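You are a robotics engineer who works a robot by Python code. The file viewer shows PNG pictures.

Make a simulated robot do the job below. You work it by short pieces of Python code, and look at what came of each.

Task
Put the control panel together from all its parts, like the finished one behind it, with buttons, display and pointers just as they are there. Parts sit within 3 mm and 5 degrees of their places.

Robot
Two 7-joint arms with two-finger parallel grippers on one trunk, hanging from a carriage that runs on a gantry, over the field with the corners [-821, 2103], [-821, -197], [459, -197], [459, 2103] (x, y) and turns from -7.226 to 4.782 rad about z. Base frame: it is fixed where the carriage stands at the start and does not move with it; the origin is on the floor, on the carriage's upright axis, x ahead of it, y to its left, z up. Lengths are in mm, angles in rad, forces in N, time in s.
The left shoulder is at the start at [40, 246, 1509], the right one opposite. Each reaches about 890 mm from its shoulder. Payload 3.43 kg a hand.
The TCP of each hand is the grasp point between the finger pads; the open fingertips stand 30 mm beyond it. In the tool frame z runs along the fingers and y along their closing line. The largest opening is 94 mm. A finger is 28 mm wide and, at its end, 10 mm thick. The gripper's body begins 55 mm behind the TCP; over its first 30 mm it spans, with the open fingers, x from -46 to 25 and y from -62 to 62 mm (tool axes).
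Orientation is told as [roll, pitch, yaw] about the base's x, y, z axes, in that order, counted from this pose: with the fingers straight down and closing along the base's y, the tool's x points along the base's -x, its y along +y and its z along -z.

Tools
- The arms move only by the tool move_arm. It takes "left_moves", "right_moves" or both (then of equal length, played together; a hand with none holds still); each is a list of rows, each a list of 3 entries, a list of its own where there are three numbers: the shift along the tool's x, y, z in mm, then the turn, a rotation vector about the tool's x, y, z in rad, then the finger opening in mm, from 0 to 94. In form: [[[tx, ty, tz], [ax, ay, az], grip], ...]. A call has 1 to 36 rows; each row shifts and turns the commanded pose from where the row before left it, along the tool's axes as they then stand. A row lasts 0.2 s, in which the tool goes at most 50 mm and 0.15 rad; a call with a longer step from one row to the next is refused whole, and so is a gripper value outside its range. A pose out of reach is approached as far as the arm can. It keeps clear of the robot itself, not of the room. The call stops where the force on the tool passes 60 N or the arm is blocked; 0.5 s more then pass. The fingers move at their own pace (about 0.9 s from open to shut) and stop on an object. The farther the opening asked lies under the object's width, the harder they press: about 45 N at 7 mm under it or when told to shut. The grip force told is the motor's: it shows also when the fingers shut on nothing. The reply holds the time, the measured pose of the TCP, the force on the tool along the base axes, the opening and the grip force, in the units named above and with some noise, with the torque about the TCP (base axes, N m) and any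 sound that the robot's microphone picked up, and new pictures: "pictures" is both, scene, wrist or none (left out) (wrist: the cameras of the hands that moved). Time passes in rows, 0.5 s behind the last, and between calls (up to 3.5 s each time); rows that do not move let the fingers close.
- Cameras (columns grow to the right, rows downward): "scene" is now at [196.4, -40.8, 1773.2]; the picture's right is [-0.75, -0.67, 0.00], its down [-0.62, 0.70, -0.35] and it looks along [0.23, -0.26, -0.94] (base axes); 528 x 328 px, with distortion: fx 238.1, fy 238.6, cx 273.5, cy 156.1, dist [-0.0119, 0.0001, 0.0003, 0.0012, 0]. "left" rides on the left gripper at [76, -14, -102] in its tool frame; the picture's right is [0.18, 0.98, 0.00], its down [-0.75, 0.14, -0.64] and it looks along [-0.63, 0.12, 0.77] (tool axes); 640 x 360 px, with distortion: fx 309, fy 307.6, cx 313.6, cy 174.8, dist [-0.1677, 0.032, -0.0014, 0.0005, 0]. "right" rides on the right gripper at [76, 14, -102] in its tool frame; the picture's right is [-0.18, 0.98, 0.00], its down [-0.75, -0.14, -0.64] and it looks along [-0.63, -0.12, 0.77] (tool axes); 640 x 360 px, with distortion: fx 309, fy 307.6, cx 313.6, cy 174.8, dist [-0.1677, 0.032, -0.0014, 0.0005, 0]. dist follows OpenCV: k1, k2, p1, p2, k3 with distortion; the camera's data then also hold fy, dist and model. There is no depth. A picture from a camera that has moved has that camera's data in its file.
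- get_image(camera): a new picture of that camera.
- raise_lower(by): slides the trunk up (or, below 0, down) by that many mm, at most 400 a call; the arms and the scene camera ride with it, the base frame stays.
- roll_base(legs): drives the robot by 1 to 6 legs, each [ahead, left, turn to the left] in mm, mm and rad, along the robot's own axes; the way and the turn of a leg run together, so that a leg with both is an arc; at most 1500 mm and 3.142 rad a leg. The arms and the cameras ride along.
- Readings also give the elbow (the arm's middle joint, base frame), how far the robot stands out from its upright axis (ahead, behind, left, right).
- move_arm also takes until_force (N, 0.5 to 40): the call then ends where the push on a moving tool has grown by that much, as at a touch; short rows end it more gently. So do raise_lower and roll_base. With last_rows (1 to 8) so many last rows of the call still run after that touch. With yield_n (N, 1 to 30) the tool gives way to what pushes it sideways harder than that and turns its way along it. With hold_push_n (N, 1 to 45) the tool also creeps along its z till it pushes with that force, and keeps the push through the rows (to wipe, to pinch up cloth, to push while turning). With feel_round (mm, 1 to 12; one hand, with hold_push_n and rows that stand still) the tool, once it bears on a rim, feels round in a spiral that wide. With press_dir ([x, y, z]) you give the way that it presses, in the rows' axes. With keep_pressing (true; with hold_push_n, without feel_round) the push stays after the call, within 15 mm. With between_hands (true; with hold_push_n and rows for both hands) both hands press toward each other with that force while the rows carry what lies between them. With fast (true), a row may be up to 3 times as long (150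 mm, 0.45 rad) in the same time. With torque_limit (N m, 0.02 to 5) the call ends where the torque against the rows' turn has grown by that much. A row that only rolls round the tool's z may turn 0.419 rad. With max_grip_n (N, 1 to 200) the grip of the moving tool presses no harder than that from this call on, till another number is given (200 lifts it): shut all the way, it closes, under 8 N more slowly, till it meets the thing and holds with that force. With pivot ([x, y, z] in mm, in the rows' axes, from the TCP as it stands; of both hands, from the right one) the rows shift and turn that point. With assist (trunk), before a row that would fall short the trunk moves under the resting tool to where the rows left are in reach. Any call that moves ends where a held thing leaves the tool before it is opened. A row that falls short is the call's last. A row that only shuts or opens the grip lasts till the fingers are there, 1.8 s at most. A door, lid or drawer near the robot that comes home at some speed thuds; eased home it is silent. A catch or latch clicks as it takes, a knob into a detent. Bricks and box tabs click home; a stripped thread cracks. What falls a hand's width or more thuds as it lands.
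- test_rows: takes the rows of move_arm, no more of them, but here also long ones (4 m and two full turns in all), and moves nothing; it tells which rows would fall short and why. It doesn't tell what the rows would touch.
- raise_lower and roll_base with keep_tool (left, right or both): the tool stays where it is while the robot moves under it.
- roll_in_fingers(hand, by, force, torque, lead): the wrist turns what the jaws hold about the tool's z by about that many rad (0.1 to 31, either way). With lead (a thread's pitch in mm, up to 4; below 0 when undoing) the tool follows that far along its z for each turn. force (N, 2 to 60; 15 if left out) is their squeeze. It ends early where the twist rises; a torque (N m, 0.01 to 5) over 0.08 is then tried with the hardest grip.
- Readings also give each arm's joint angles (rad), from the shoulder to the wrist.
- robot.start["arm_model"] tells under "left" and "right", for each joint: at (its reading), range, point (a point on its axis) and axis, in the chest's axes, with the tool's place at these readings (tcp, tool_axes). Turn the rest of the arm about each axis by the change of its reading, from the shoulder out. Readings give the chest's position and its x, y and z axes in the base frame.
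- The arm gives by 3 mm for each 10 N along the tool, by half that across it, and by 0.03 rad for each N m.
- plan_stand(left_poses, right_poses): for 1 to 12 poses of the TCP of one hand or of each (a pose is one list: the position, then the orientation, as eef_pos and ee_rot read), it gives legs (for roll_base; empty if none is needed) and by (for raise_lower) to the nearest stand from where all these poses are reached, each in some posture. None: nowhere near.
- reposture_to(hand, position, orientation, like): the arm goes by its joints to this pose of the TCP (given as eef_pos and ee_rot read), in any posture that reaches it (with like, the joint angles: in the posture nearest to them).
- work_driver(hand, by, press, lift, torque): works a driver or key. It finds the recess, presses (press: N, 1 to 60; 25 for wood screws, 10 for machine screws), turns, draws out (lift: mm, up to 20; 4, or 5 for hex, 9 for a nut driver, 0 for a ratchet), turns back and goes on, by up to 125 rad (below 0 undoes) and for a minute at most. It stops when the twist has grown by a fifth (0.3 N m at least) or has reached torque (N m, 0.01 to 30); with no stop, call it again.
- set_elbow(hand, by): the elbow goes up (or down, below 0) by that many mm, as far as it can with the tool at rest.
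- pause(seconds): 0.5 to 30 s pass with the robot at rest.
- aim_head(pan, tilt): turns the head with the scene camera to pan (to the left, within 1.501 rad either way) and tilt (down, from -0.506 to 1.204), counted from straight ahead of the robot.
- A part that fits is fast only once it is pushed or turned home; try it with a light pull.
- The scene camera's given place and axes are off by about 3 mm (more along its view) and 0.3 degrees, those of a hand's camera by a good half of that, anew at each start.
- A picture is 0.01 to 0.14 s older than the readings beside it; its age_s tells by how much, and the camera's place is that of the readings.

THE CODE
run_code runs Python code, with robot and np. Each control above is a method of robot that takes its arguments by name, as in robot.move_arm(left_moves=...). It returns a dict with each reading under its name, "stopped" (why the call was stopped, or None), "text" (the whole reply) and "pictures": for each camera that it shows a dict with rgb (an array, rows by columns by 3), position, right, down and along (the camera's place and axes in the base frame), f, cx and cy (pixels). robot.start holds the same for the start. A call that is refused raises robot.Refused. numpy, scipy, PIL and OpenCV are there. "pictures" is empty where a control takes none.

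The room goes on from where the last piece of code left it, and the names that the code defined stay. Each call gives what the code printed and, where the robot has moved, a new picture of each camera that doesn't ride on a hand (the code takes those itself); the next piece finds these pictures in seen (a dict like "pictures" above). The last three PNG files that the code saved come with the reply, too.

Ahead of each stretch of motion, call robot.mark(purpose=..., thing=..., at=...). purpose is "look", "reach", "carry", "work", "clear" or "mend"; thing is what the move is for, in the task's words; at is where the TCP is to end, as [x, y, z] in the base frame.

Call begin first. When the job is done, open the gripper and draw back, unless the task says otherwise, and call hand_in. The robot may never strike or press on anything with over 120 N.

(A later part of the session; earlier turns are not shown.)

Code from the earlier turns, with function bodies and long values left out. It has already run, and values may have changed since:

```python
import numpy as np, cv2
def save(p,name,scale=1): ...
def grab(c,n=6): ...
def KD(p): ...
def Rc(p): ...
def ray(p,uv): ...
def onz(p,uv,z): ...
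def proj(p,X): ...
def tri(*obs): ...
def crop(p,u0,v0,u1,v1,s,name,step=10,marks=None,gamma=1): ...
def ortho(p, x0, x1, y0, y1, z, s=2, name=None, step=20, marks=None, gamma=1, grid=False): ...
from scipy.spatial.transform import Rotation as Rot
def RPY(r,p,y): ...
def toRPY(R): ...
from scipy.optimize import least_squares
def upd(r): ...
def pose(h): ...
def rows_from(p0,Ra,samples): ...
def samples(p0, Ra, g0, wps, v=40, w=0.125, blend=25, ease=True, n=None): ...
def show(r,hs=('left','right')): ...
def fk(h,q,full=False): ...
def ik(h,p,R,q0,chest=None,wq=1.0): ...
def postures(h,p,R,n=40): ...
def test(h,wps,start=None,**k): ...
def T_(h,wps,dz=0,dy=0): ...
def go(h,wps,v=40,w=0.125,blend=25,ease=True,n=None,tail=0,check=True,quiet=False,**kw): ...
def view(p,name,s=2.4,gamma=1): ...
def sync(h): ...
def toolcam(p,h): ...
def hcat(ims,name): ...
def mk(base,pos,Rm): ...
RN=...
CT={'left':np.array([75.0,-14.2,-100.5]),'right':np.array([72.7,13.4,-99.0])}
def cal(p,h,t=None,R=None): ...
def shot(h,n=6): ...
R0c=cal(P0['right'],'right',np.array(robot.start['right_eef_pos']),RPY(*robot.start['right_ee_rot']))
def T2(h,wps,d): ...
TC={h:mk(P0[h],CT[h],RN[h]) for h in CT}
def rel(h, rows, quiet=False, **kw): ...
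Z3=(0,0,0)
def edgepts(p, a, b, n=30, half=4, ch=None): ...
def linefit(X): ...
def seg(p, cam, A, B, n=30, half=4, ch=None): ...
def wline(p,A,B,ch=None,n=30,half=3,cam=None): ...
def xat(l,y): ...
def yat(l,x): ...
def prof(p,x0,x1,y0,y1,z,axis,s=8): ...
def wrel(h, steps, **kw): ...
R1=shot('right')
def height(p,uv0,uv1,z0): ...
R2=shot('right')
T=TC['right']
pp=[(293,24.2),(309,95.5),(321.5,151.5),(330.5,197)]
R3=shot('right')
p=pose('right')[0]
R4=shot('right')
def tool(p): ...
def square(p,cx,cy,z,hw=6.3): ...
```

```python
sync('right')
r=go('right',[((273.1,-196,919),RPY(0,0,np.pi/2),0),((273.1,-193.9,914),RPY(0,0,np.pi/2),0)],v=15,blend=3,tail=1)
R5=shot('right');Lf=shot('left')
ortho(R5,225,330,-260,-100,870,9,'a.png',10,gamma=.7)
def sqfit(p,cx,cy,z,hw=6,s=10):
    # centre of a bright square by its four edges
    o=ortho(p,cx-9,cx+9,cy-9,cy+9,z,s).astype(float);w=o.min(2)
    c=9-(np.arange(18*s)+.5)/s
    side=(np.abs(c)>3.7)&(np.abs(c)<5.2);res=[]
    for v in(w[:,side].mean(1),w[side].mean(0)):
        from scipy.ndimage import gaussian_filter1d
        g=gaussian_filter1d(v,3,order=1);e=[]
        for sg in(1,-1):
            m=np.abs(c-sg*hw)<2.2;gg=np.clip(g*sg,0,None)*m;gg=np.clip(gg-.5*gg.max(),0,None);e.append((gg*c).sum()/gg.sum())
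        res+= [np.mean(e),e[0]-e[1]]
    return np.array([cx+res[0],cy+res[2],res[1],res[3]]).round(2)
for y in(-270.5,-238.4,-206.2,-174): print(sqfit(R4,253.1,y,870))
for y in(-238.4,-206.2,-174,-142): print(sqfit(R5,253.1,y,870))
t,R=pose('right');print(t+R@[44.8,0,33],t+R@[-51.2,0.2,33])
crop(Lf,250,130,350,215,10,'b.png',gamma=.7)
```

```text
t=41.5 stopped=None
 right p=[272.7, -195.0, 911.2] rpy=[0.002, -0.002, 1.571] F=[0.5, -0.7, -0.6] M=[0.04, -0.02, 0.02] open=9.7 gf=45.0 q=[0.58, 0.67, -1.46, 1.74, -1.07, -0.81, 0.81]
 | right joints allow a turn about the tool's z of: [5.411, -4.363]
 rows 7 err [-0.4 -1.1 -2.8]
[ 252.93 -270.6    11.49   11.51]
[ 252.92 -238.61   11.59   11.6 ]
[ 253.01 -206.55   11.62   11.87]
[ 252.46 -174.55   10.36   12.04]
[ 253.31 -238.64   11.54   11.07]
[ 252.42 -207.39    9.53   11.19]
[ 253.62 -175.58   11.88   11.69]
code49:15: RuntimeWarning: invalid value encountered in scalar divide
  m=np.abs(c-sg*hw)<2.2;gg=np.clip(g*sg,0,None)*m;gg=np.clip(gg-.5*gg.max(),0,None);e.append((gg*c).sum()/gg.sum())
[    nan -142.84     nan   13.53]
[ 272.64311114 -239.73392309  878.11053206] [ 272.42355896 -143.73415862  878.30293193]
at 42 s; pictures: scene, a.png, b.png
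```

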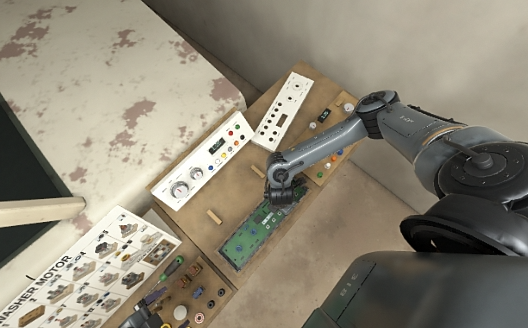

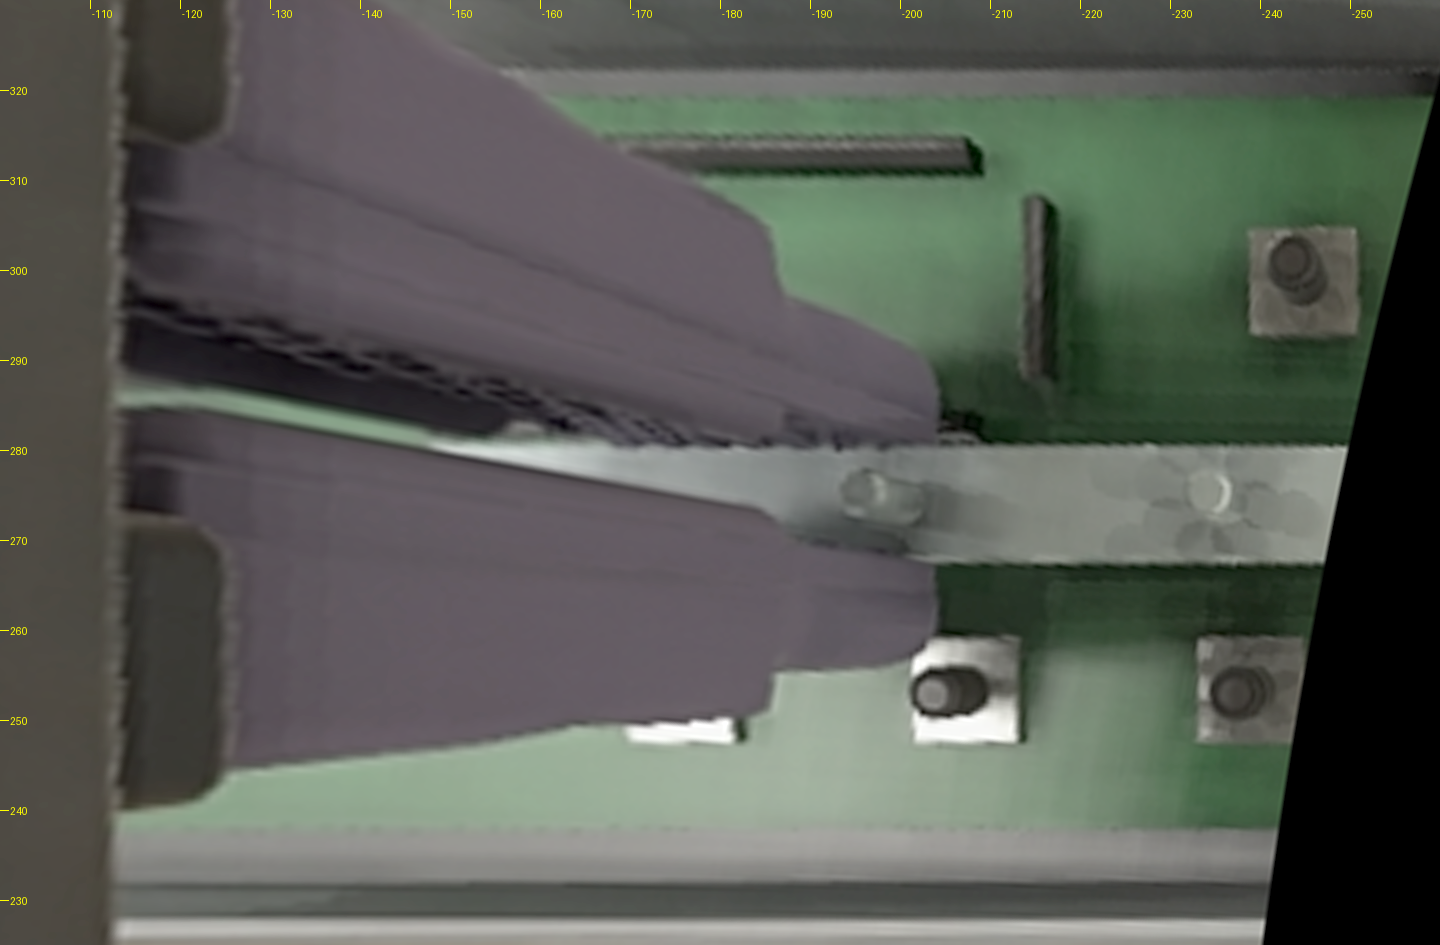

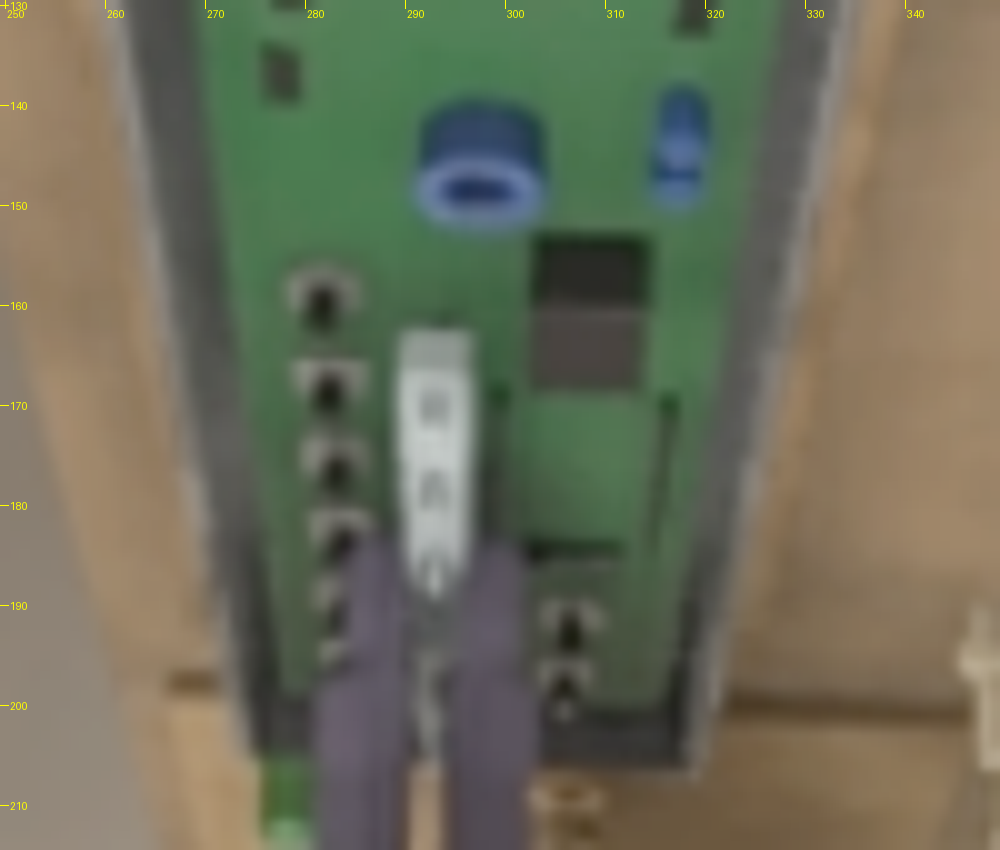

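```python
r=wrel('right',[((.8,1.1,-.5),Z3,0),((0,0,-1.5),Z3,0)]+[((0,0,-1.3),Z3,0)]*9,until_force=4)
R6=shot('right');Lf=shot('left')
ortho(R6,225,330,-260,-100,870,9,'a.png',10,gamma=.7)
crop(Lf,250,130,350,215,10,'b.png',gamma=.7)
```

```text
t=42.7 stopped=stopped in row 3 (right hand): the force on the tool changed by as much as was asked; the commanded pose now lies on the row's line, as far along as the tool got
 right p=[274.3, -193.1, 911.6] rpy=[0.002, -0.002, 1.57] F=[-0.8, -0.3, 0.2] M=[-0.03, -0.01, -0.03] open=9.7 gf=45.3 q=[0.58, 0.66, -1.46, 1.74, -1.07, -0.8, 0.81]
 | right joints allow a turn about the tool's z of: [5.411, -4.363]
 | stopped in row 3 (right hand): the force on the tool changed by as much as was asked; the commanded pose now lies on the row's line, as far along as the tool got
at 43 s; pictures: scene, a.png, b.png
```

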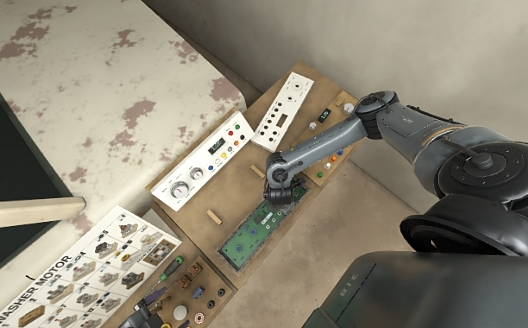

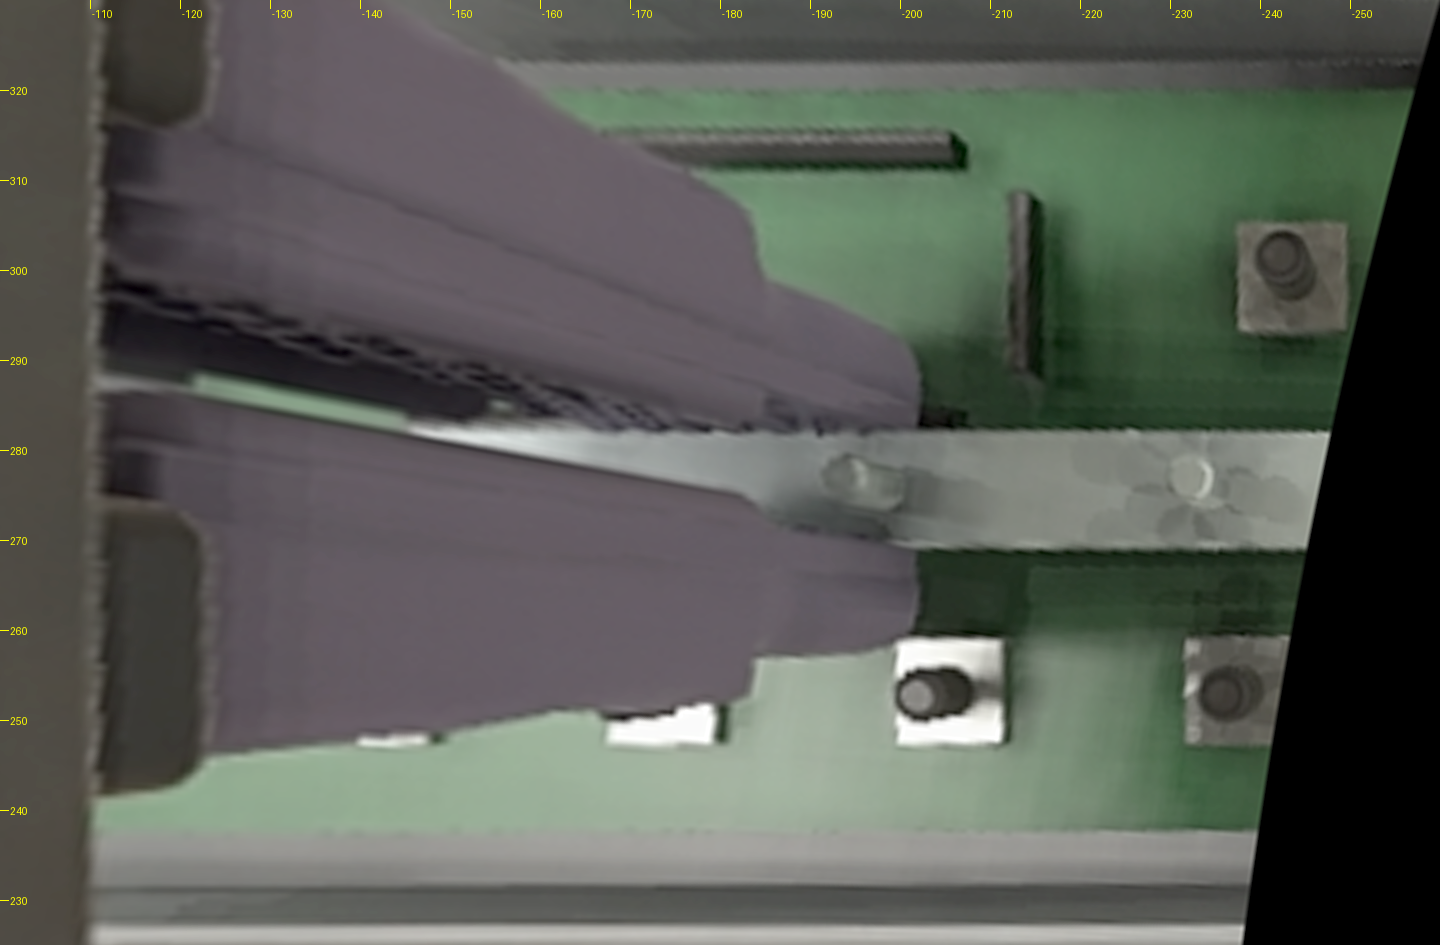

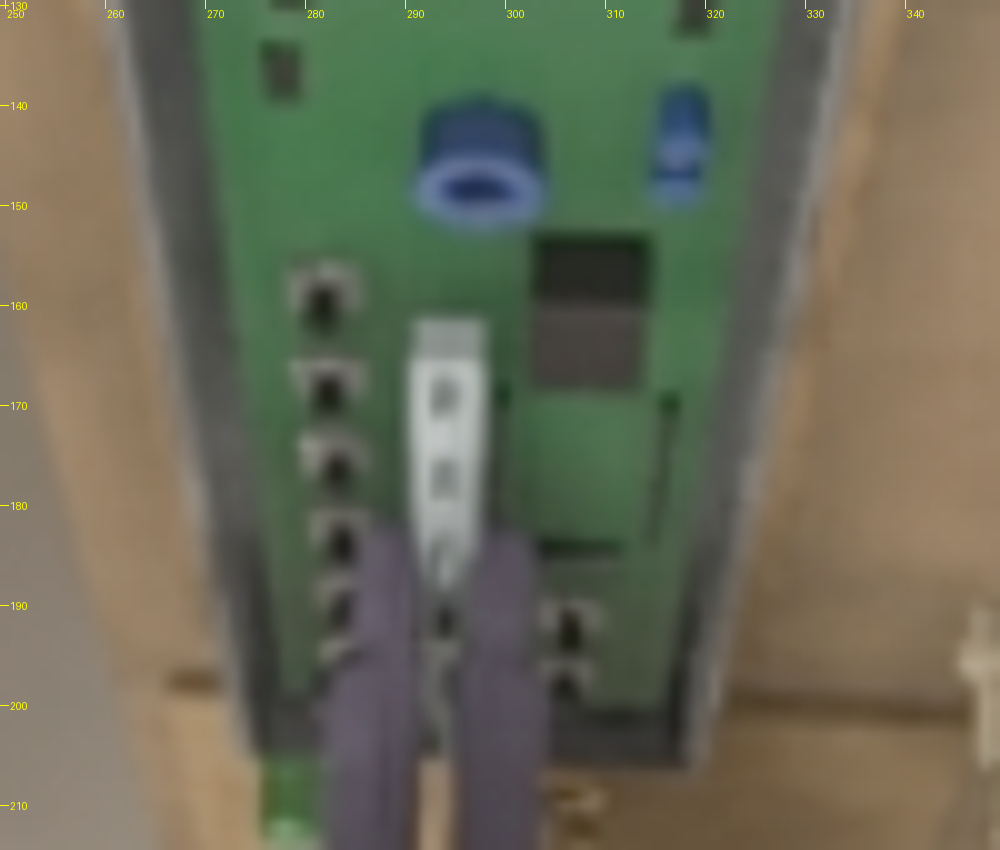

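```python
from scipy.ndimage import gaussian_filter1d
ZB=868.4
SW={'blue':(252.95,-110.6),'white':(252.95,-142.6),'yellow':(252.95,-174.6),'grey':(252.95,-206.6),'orange':(252.95,-238.6),'black':(252.95,-270.6),'red':(299.2,-244.4),'green':(299.2,-278.4)}
CW=(.5,0,.5);CG=(-.5,1,-.5);CL=(.33,.33,.33)
def e_line(A,B,n,ch,step=1.5,tag=''):
    # n: in-plane direction along which the channel rises
    A=np.array(A,float);B=np.array(B,float);k=max(int(np.linalg.norm(B-A)/step),1)
    return [(A+(B-A)*(i+.5)/k,np.array(n,float),np.array(ch,float),tag) for i in range(k)]
def e_rect(c,hx,hy,z,ch,sg=1,step=1.5,tag='',m=1.):
    x,y=c[:2];E=[]
    for s in(1,-1):
        E+=e_line((x+s*hx,y-hy+m,z),(x+s*hx,y+hy-m,z),(-s*sg,0,0),ch,step,tag+('+x' if s>0 else '-x'))
        E+=e_line((x-hx+m,y+s*hy,z),(x+hx-m,y+s*hy,z),(0,-s*sg,0),ch,step,tag+('+y' if s>0 else '-y'))
    return E
def hitbox(o,X,lo,hi):
    d=X-o
    with np.errstate(divide='ignore',invalid='ignore'):
        t1=(np.array(lo)-o)/d;t2=(np.array(hi)-o)/d
    a=np.minimum(t1,t2).max(1);b=np.maximum(t1,t2).min(1)
    return (a<b)&(a<.995)&(b>0)
def visible(p,X,op,held=(),static=()):
    uv=proj(p,X);ok=(uv[:,0]>4)&(uv[:,0]<635)&(uv[:,1]>4)
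    ok&=uv[:,1]<(np.interp(uv[:,0],[0,120,640],[350,222,186]) if p['h']=='right' else np.interp(uv[:,0],[0,520,640],[186,230,350]))-3
    Xt=(X-p['t'])@p['R'];o=CT[p['h']];bx=list(held)
    for s in(1,-1):
        for (x,a,b,z0,z1) in((15.5,-1,12,8,31),(17.5,-2.5,17,-20,13),(18,-2.5,21,-60,-20)):
            y=sorted([s*(op/2+a),s*(op/2+b)]);bx.append(((-x,y[0],z0),(x,y[1],z1)))
    for lo,hi in bx: ok&=~hitbox(o,Xt,lo,hi)
    for lo,hi in static: ok&=~hitbox(p['position'],X,lo,hi)
    return ok
def moved(p,x):
    q=dict(p);Q=Rot.from_rotvec(x[3:6]).as_matrix()
    q['t']=p['t']+x[:3];q['R']=Q@p['R'];q['position']=q['t']+q['R']@CT[p['h']]
    q['right'],q['down'],q['along']=(q['R']@RN[p['h']].T).T
    return q
def measure(p,X,N,C,rng):
    img=p['rgb'].astype(np.float32);s=np.arange(-rng-.6,rng+.61,.1)
    Tn=np.cross(N,[0,0,1.]);Tn/=np.linalg.norm(Tn,axis=1)[:,None]+1e-9
    v=0
    for o in(-.5,0,.5):
        uv=proj(p,X[:,None]+s[None,:,None]*N[:,None]+o*Tn[:,None]).astype(np.float32)
        v=v+(cv2.remap(img,uv[...,0],uv[...,1],cv2.INTER_CUBIC)*C[:,None]).sum(2)/3
    g=gaussian_filter1d(v,2.5,axis=1,order=1,mode='nearest')*10
    g[:,np.abs(s)>rng+.3]=0
    i=g.argmax(1);gm=g.max(1)
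    w=np.clip(g-.6*gm[:,None],0,None)*(np.abs(s[None]-s[i][:,None])<.9)
    d=(w*s).sum(1)/(w.sum(1)+1e-9)
    return d,gm*(np.abs(s[i])<rng+.15)
def fit(p,E,op,held=(),static=(),rot=.002,dbg=None,gmin=8,rngs=(2.5,1.5,.9,.7),zs=2.):
    X=np.array([e[0] for e in E]);N=np.array([e[1] for e in E]);C=np.array([e[2] for e in E]);tg=np.array([e[3] for e in E])
    x=np.zeros(6);q=p
    for rng in rngs:
        ok=visible(q,X,op,held,static)
        d,g=measure(q,X[ok],N[ok],C[ok],rng);k=g>gmin
        Xo=X[ok][k];No=N[ok][k];uv=proj(q,Xo+d[k,None]*No)
        tn=proj(q,Xo+np.cross(No,[0,0,1.]))-proj(q,Xo);nn=np.c_[-tn[:,1],tn[:,0]];nn/=np.linalg.norm(nn,axis=1)[:,None]
        def f(x): return np.r_[((proj(moved(p,x),Xo)-uv)*nn).sum(1),x[:2]/3,x[2]/zs,x[3:]/rot*.7]
        s=least_squares(f,x,loss='soft_l1',f_scale=.4,x_scale=[1,1,1,.005,.005,.005]);x=s.x;q=moved(p,x)
    res=s.fun[:len(Xo)]
    print('fit dt',x[:3].round(2),'dr',x[3:].round(4),'n',len(Xo),'med',np.median(np.abs(res)).round(2),'TCP',q['t'].round(2))
    if dbg is not None:
        tt=tg[ok][k];print('   ',{str(t):(round(float(np.median((d[k]*(No[:,0]+No[:,1]))[tt==t])),2),int((tt==t).sum())) for t in sorted(set(tt))})
        if dbg: crop(q,150,0,490,225,4,dbg,step=40,marks=proj(q,Xo),gamma=.7)
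    return q
def board_edges(sw=SW):
    E=[]
    for k in sw: E+=e_rect(SW[k],5.9,5.9,870,CW,tag=k)
    E+=e_line((237.4,-298,ZB),(237.4,55,ZB),(1,0,0),CG,5,'near')+e_line((320.4,-298,ZB),(320.4,55,ZB),(-1,0,0),CG,5,'far')
    return E
POSTS=[((x-3.5,y-3.5,870),(x+3.5,y+3.5,877)) for x,y in SW.values()]
HG=[((-115,-6.5,17),(70,6.5,34))]
Q4=fit(R4,board_edges(),9.7,HG,POSTS,dbg='a.png');Q5=fit(R5,board_edges(),9.7,HG,POSTS,dbg='');Q6=fit(R6,board_edges(),9.7,HG,POSTS,dbg='b.png')
for q in(Q5,Q6): print((q['t']+q['R']@[60.8,0,33.3]).round(2),(q['t']+q['R']@[-67.2,0.2,33.3]).round(2))
print(onz(Q4,(330.6,55.7),ZB),onz(Q4,(331.4,60.8),877))
```

```text
fit dt [0.   0.12 0.03] dr [-0.0005 -0.0002  0.0012] n 111 med 0.23 TCP [ 285.   -235.28  929.33]
    {'black+x': (-0.16, 6), 'black+y': (-0.08, 6), 'black-x': (0.28, 6), 'black-y': (0.07, 6), 'far': (0.09, 13), 'green+x': (-0.11, 6), 'green+y': (0.01, 3), 'green-y': (-0.24, 3), 'grey-x': (0.23, 6), 'grey-y': (0.09, 6), 'near': (-0.05, 24), 'orange+x': (-0.09, 6), 'orange+y': (-0.15, 1), 'orange-x': (0.24, 6), 'orange-y': (0.17, 6), 'red+x': (-0.5, 4), 'red-y': (-0.32, 3)}
fit dt [-0.21  0.09  1.62] dr [-0.0004 -0.0008  0.0006] n 89 med 0.21 TCP [ 272.49 -194.91  912.82]
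    {'far': (-0.03, 17), 'grey+x': (-0.02, 4), 'grey+y': (-0.14, 1), 'grey-x': (0.26, 6), 'grey-y': (0.15, 6), 'near': (-0.1, 14), 'orange+x': (0.28, 6), 'orange+y': (0.0, 6), 'orange-x': (0.05, 5), 'red+x': (0.02, 6), 'red+y': (0.07, 6), 'red-x': (-0.33, 6), 'red-y': (-0.3, 6)}
fit dt [-0.16 -0.88 -0.27] dr [-0.0003 -0.0006  0.0007] n 86 med 0.17 TCP [ 274.14 -193.98  911.33]
    {'far': (0.01, 17), 'grey+x': (0.01, 4), 'grey-x': (0.25, 6), 'grey-y': (0.14, 6), 'near': (-0.11, 15), 'orange+x': (0.29, 5), 'orange+y': (-0.01, 6), 'orange-x': (0.03, 4), 'red+x': (0.03, 6), 'red+y': (0.01, 6), 'red-x': (-0.47, 6), 'red-y': (-0.27, 4), 'yellow-x': (0.28, 1)}
[ 272.5  -255.66  879.42] [ 272.19 -127.66  879.62]
[ 274.09 -254.73  877.93] [ 273.89 -126.73  878.14]
[ 273.06545412 -255.03038767  868.4       ] [ 272.98835774 -255.19731308  877.        ]
at 43 s; pictures: a.png, b.png
```

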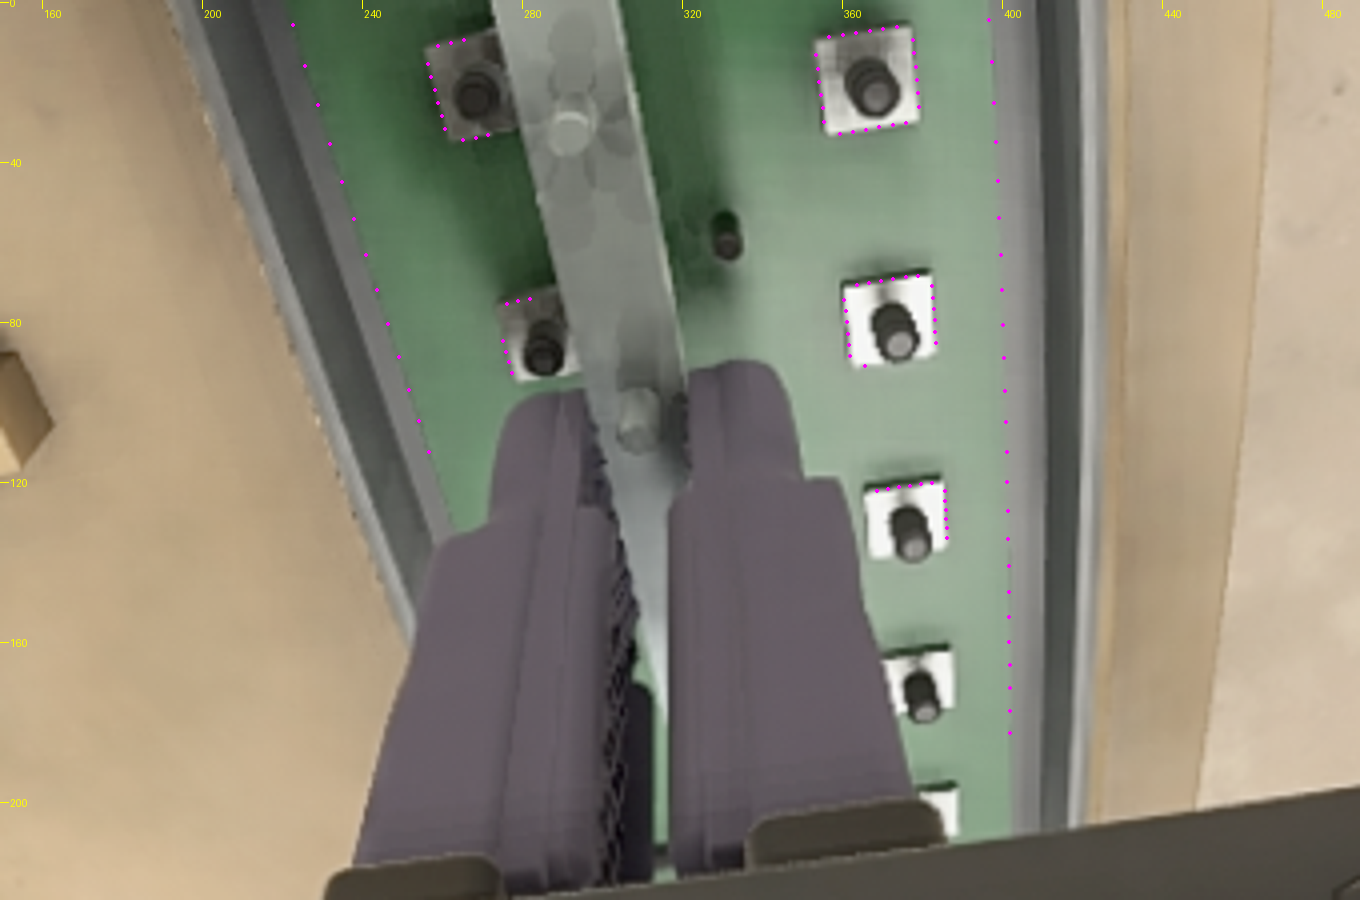

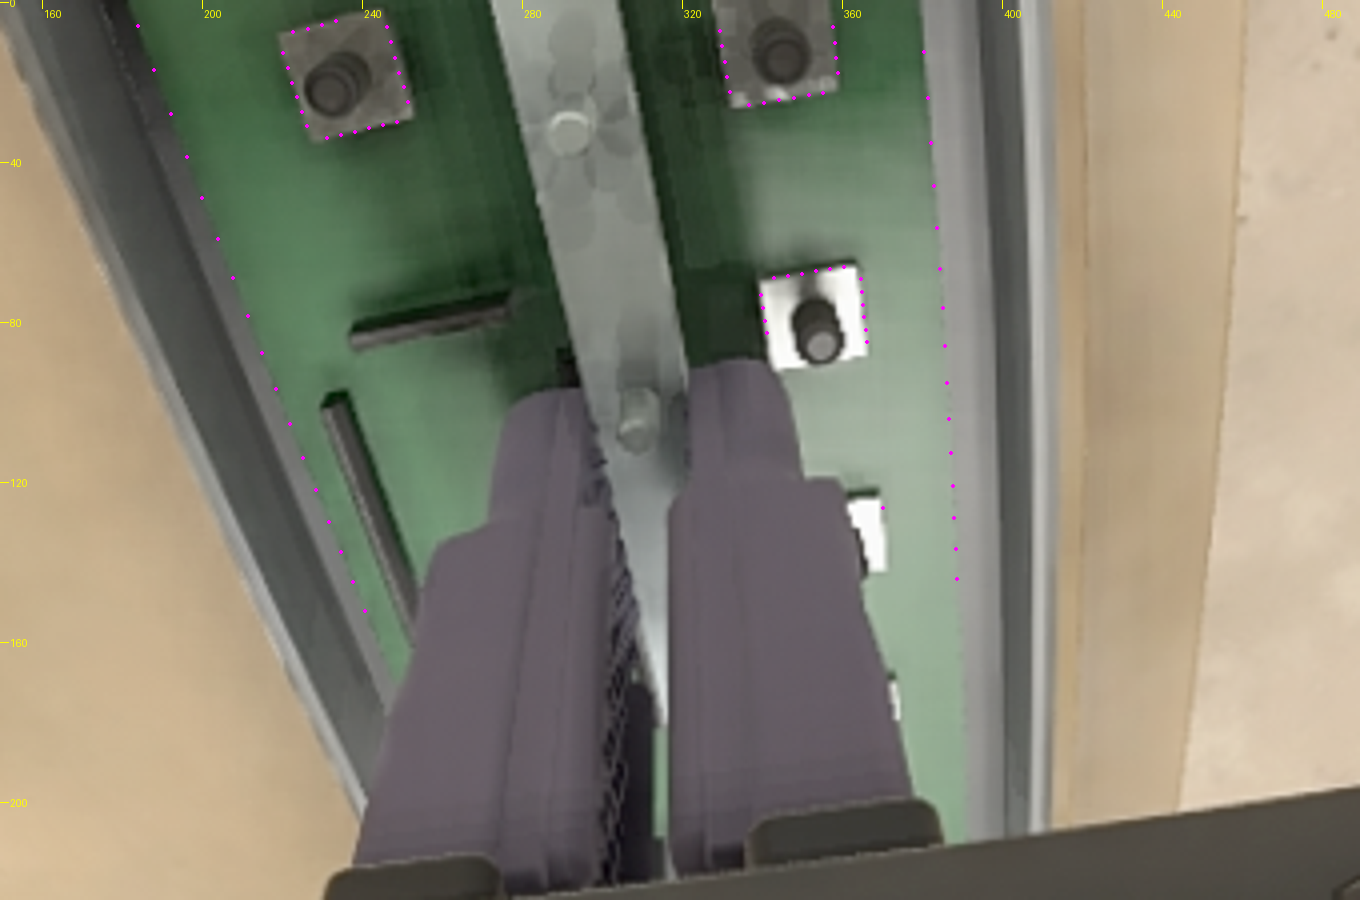

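```python
r=wrel('right',[((-1.0,-.2,.3),Z3,0),(Z3,Z3,0)],quiet=True)
R7=shot('right');Q7=fit(R7,board_edges(),9.7,HG,POSTS)
a=Q7['t']+Q7['R']@[60.8,0,33.3];b=Q7['t']+Q7['R']@[-67.2,0.2,33.3];print(a.round(2),b.round(2))
e=np.array([273.0,-190.9])-((a+b)/2)[:2];print('err',e)
if np.linalg.norm(e)<.6:
    r=wrel('right',[((e[0],e[1],-1),Z3,0)]+[((0,0,-1.2),Z3,0)]*10,until_force=4)
    R8=shot('right');Q8=fit(R8,board_edges(),9.7,HG,POSTS,dbg='a.png')
```

```text
fit dt [0.07 0.39 1.02] dr [-0.0002 -0.0005  0.0006] n 86 med 0.12 TCP [ 272.87 -193.61  912.32]
[ 272.88 -254.35  878.91] [ 272.71 -126.35  879.14]
err [ 0.20761703 -0.54609048]
t=45.8 stopped=stopped in row 10 (right hand): the force on the tool changed by as much as was asked; the commanded pose now lies on the row's line, as far along as the tool got
 right p=[273.9, -195.6, 904.3] rpy=[0.0, -0.002, 1.57] F=[0.0, 0.7, 0.1] M=[0.06, 0.0, -0.01] open=9.7 gf=45.0 q=[0.57, 0.66, -1.47, 1.72, -1.03, -0.8, 0.78]
 | right joints allow a turn about the tool's z of: [5.236, -4.363]
 | stopped in row 10 (right hand): the force on the tool changed by as much as was asked; the commanded pose now lies on the row's line, as far along as the tool got
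fit dt [-0.95  1.35 -0.58] dr [-0.0001 -0.0008  0.0008] n 83 med 0.21 TCP [ 272.95 -194.25  903.72]
    {'far': (0.0, 17), 'grey+x': (-0.69, 1), 'grey+y': (-0.08, 1), 'grey-x': (0.3, 6), 'grey-y': (0.14, 6), 'near': (-0.08, 15), 'orange+x': (0.33, 6), 'orange+y': (0.04, 6), 'orange-x': (0.0, 5), 'red+x': (0.05, 2), 'red+y': (0.03, 6), 'red-x': (-0.32, 6), 'red-y': (-0.26, 6)}
at 46 s; pictures: scene, a.png
```

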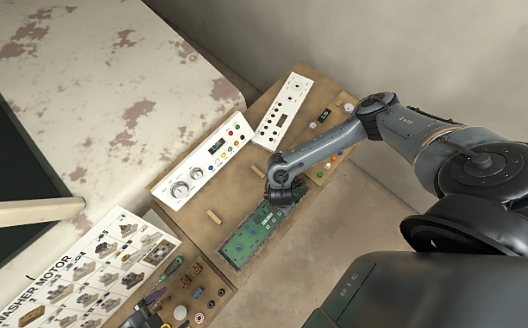

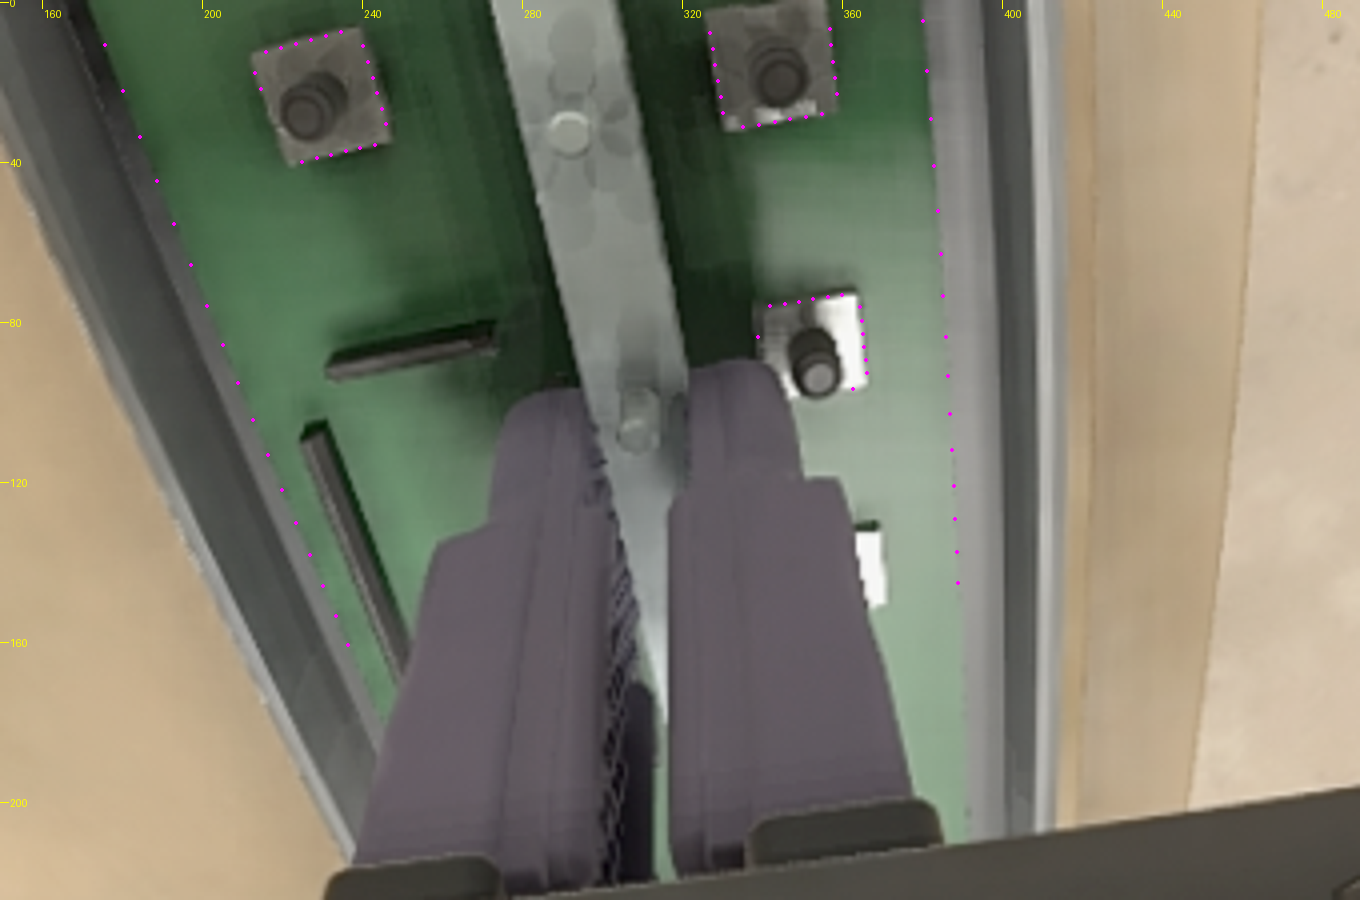

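```python
robot.mark(purpose='work',thing='light guide',at=[273,-194,902])
r=rel('right',[(Z3,Z3,0)]*5,hold_push_n=14)
R9=shot('right');Q9=fit(R9,board_edges(),9.7,HG,POSTS,dbg='a.png')
Lf=shot('left');crop(Lf,250,130,350,215,10,'b.png',gamma=.7)
```

```text
t=46.9 stopped=None
 right p=[274.0, -195.7, 904.1] rpy=[0.0, -0.004, 1.571] F=[-4.1, 0.3, 13.0] M=[-0.08, 0.03, -0.07] open=9.7 gf=45.3 q=[0.57, 0.66, -1.47, 1.72, -1.03, -0.8, 0.78]
 | right joints allow a turn about the tool's z of: [5.236, -4.363]
fit dt [-0.92  1.26 -0.52] dr [-0.0002 -0.0007  0.0004] n 84 med 0.21 TCP [ 273.08 -194.44  903.58]
    {'far': (-0.01, 17), 'grey+x': (-0.56, 2), 'grey+y': (-0.21, 1), 'grey-x': (0.29, 6), 'grey-y': (0.13, 6), 'near': (-0.06, 15), 'orange+x': (0.38, 6), 'orange+y': (0.08, 6), 'orange-x': (0.03, 5), 'red+x': (0.04, 2), 'red+y': (0.05, 6), 'red-x': (-0.33, 6), 'red-y': (-0.31, 6)}
at 47 s; pictures: scene, a.png, b.png
```

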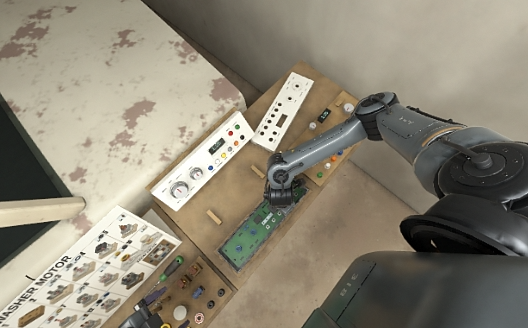

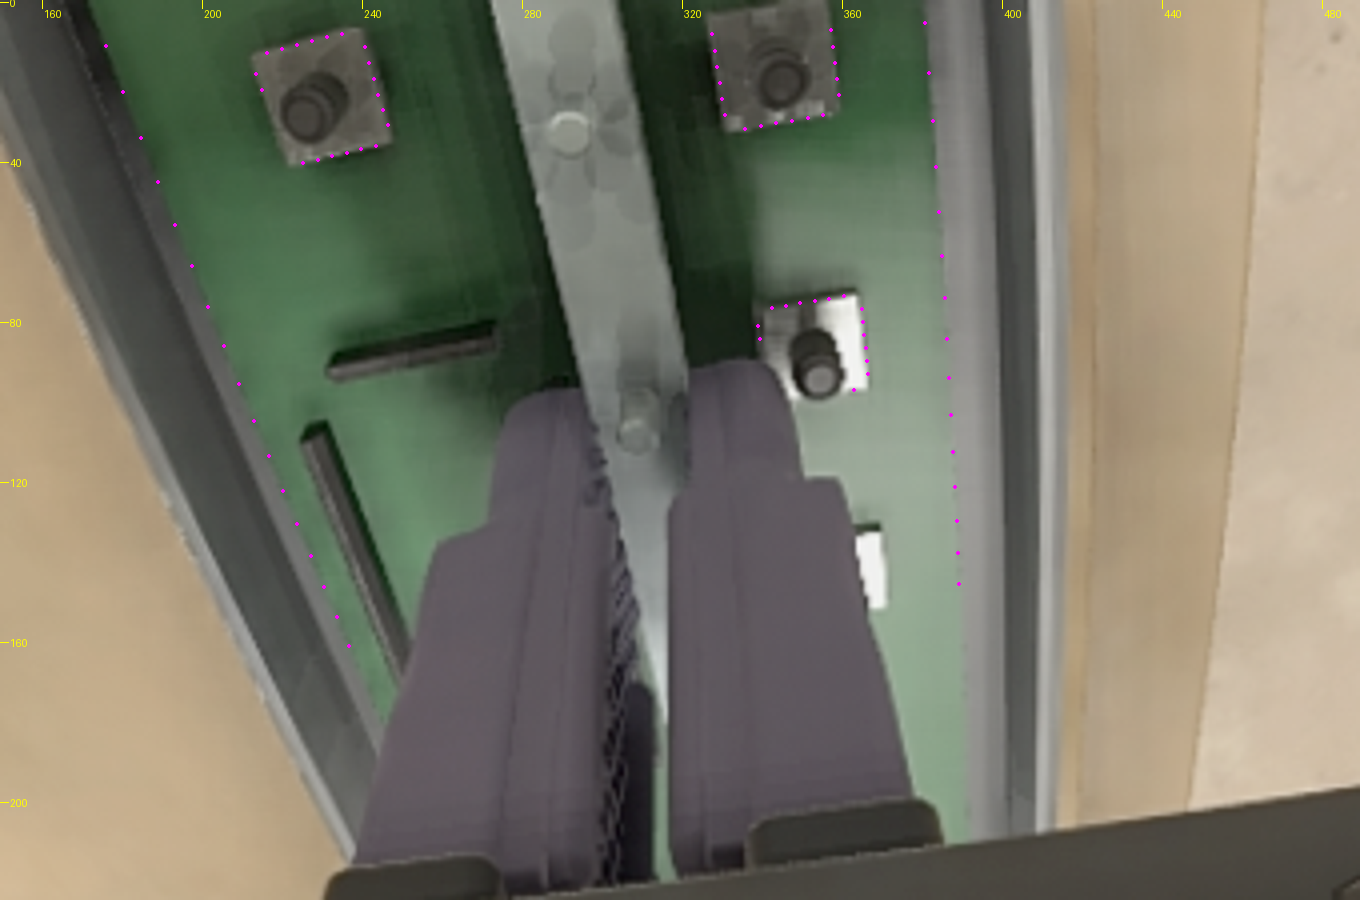

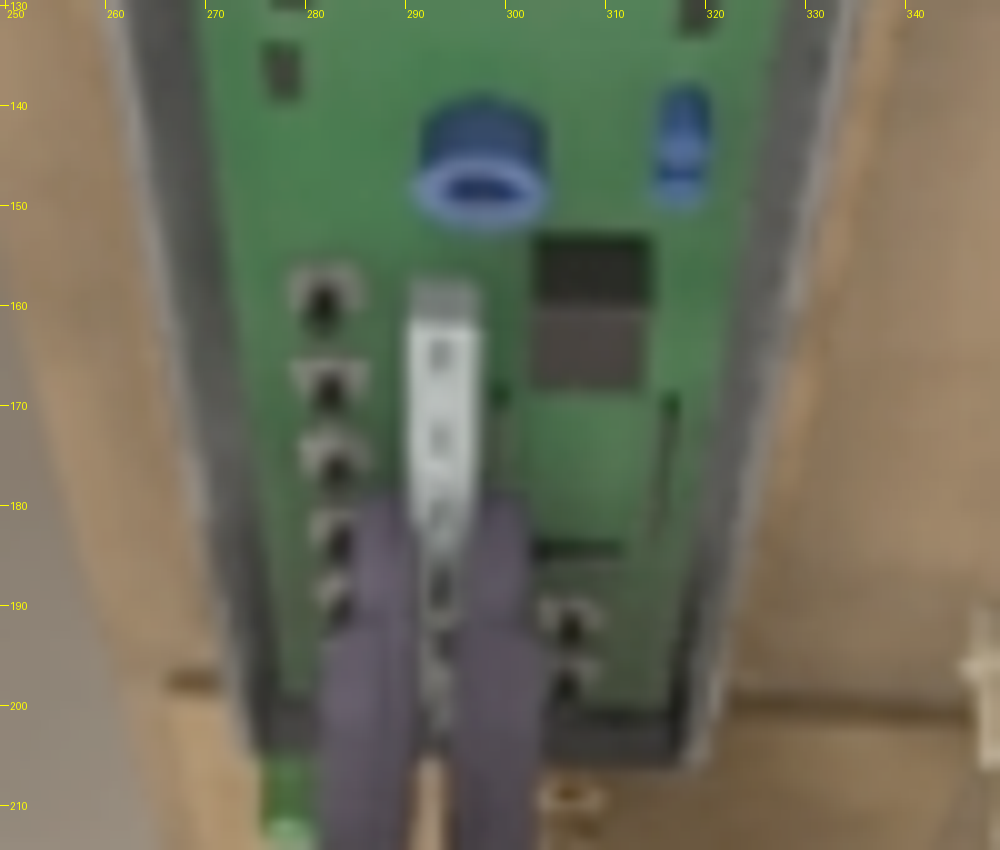

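```python
robot.mark(purpose='clear',thing='light guide',at=[273,-194,925])
r=rel('right',[((0,0,-2),Z3,0),((0,0,-1.8),Z3,0),(Z3,Z3,13.5)])
Ra=shot('right');Qa=fit(Ra,board_edges(),13.5,HG,POSTS,dbg='a.png')
Lg=shot('left');crop(Lg,250,130,350,215,10,'b.png',gamma=.7)
crop(R9,260,10,340,125,8,'c.png',gamma=.8);crop(Ra,260,10,340,125,8,'d.png',gamma=.8);hcat(['c.png','d.png'],'c.png')
```

```text
t=47.9 stopped=None
 right p=[274.9, -195.2, 903.9] rpy=[-0.004, -0.007, 1.57] F=[-1.1, 0.3, -0.1] M=[-0.01, 0.0, 0.01] open=13.5 gf=0.1 q=[0.57, 0.67, -1.47, 1.72, -1.02, -0.8, 0.77]
 | right joints allow a turn about the tool's z of: [5.236, -4.363]
fit dt [-1.    0.13 -0.03] dr [-0.0001 -0.001   0.0008] n 84 med 0.23 TCP [ 273.9  -195.07  903.87]
    {'far': (-0.03, 16), 'grey+x': (0.31, 1), 'grey-x': (0.22, 6), 'grey-y': (0.07, 6), 'near': (-0.13, 14), 'orange+x': (0.29, 6), 'orange+y': (0.13, 6), 'orange-x': (-0.01, 5), 'red+x': (0.04, 6), 'red+y': (0.05, 6), 'red-x': (-0.23, 6), 'red-y': (-0.24, 6)}
at 48 s; pictures: scene, b.png, d.png, c.png
```

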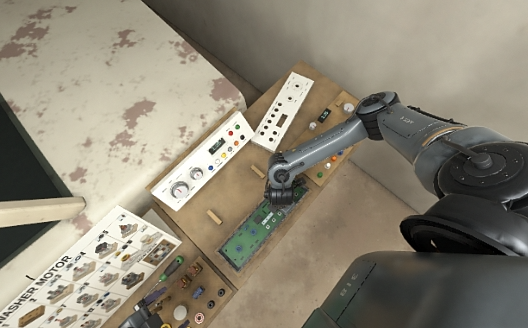

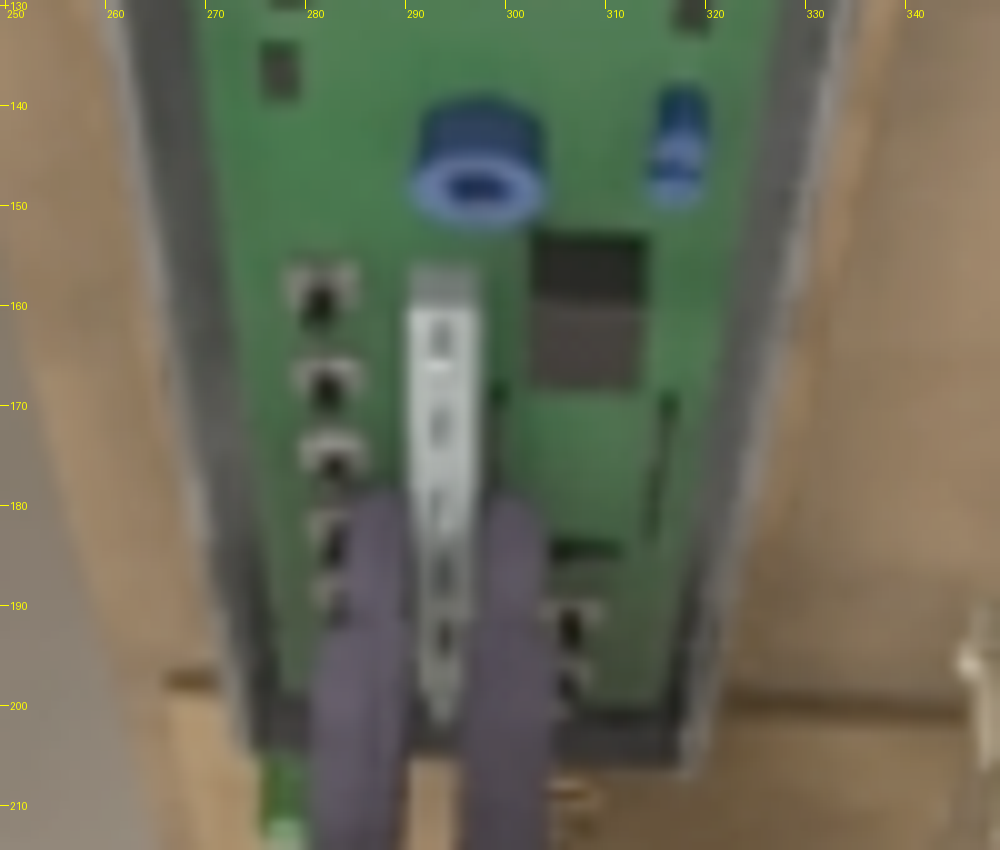

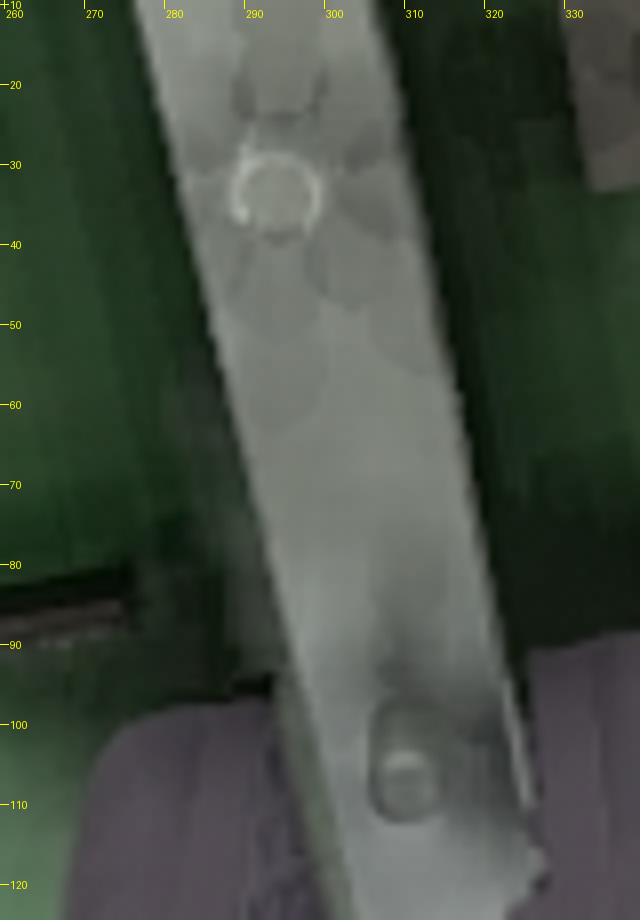

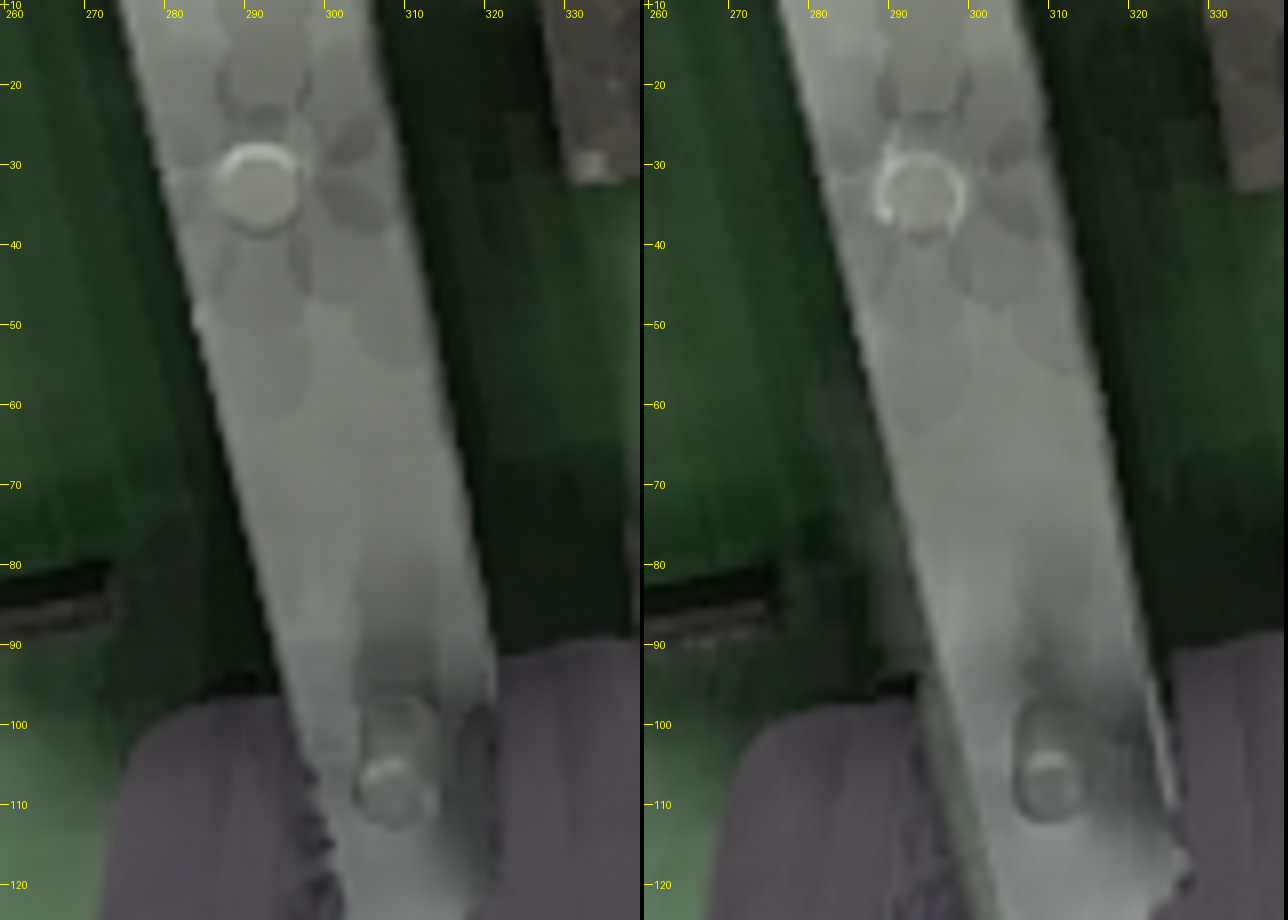

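```python
for z in(882,883,884,885):
    a=onz(Qa,[(294,33.7),(310.3,107.7)],z);print(z,a[:,:2].round(2).tolist(),np.linalg.norm(a[0]-a[1]).round(2))
dc=onz(R0c,[(321.7,167.5),(365,160),(362.5,145.5),(319,153.5)],858);print(dc.round(1),dc.mean(0))
p=pose('right')[0]
r=go('right',[(p+[0,0,12],None,13.5),(p+[0,-8,34],None,13.5)],v=15,blend=4,quiet=True,ease=False)
Rb=shot('right')
robot.mark(purpose='reach',thing='display',at=[386,-620,882])
r=go('right',[((330,-420,945),RPY(0,0,.8),84),((378,-620,925),RPY(0,0,.05),84)],tail=1)
Rc_=shot('right')
crop(Rc_,0,0,640,240,2,'a.png',step=40,gamma=.8)
ortho(Rb,225,330,-300,-110,870,8,'b.png',10,gamma=.7)
ortho(Rc_,300,440,-760,-500,858,6,'c.png',10,gamma=.7)
```

```text
882 [[273.75, -238.54], [273.76, -206.23]] 32.31
883 [[273.64, -238.78], [273.65, -206.74]] 32.04
884 [[273.52, -239.03], [273.53, -207.26]] 31.77
885 [[273.41, -239.28], [273.42, -207.78]] 31.5
[[ 401.1 -657.5  858. ]
 [ 398.8 -587.4  858. ]
 [ 370.1 -588.9  858. ]
 [ 372.8 -656.9  858. ]] [ 385.70169031 -622.68819887  858.        ]
t=52.3 stopped=None
 right p=[377.9, -619.2, 924.3] rpy=[0.004, 0.003, 0.054] F=[-1.1, 0.3, 0.8] M=[0.03, 0.0, -0.03] open=84.2 gf=0.1 q=[0.56, 1.06, -1.09, 0.99, -0.97, -0.12, 1.29]
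 | right joints allow a turn about the tool's z of: [6.283, -4.887]
 rows 16 err [-0.1  0.8 -0.7]
at 52 s; pictures: scene, a.png, b.png, c.png
```

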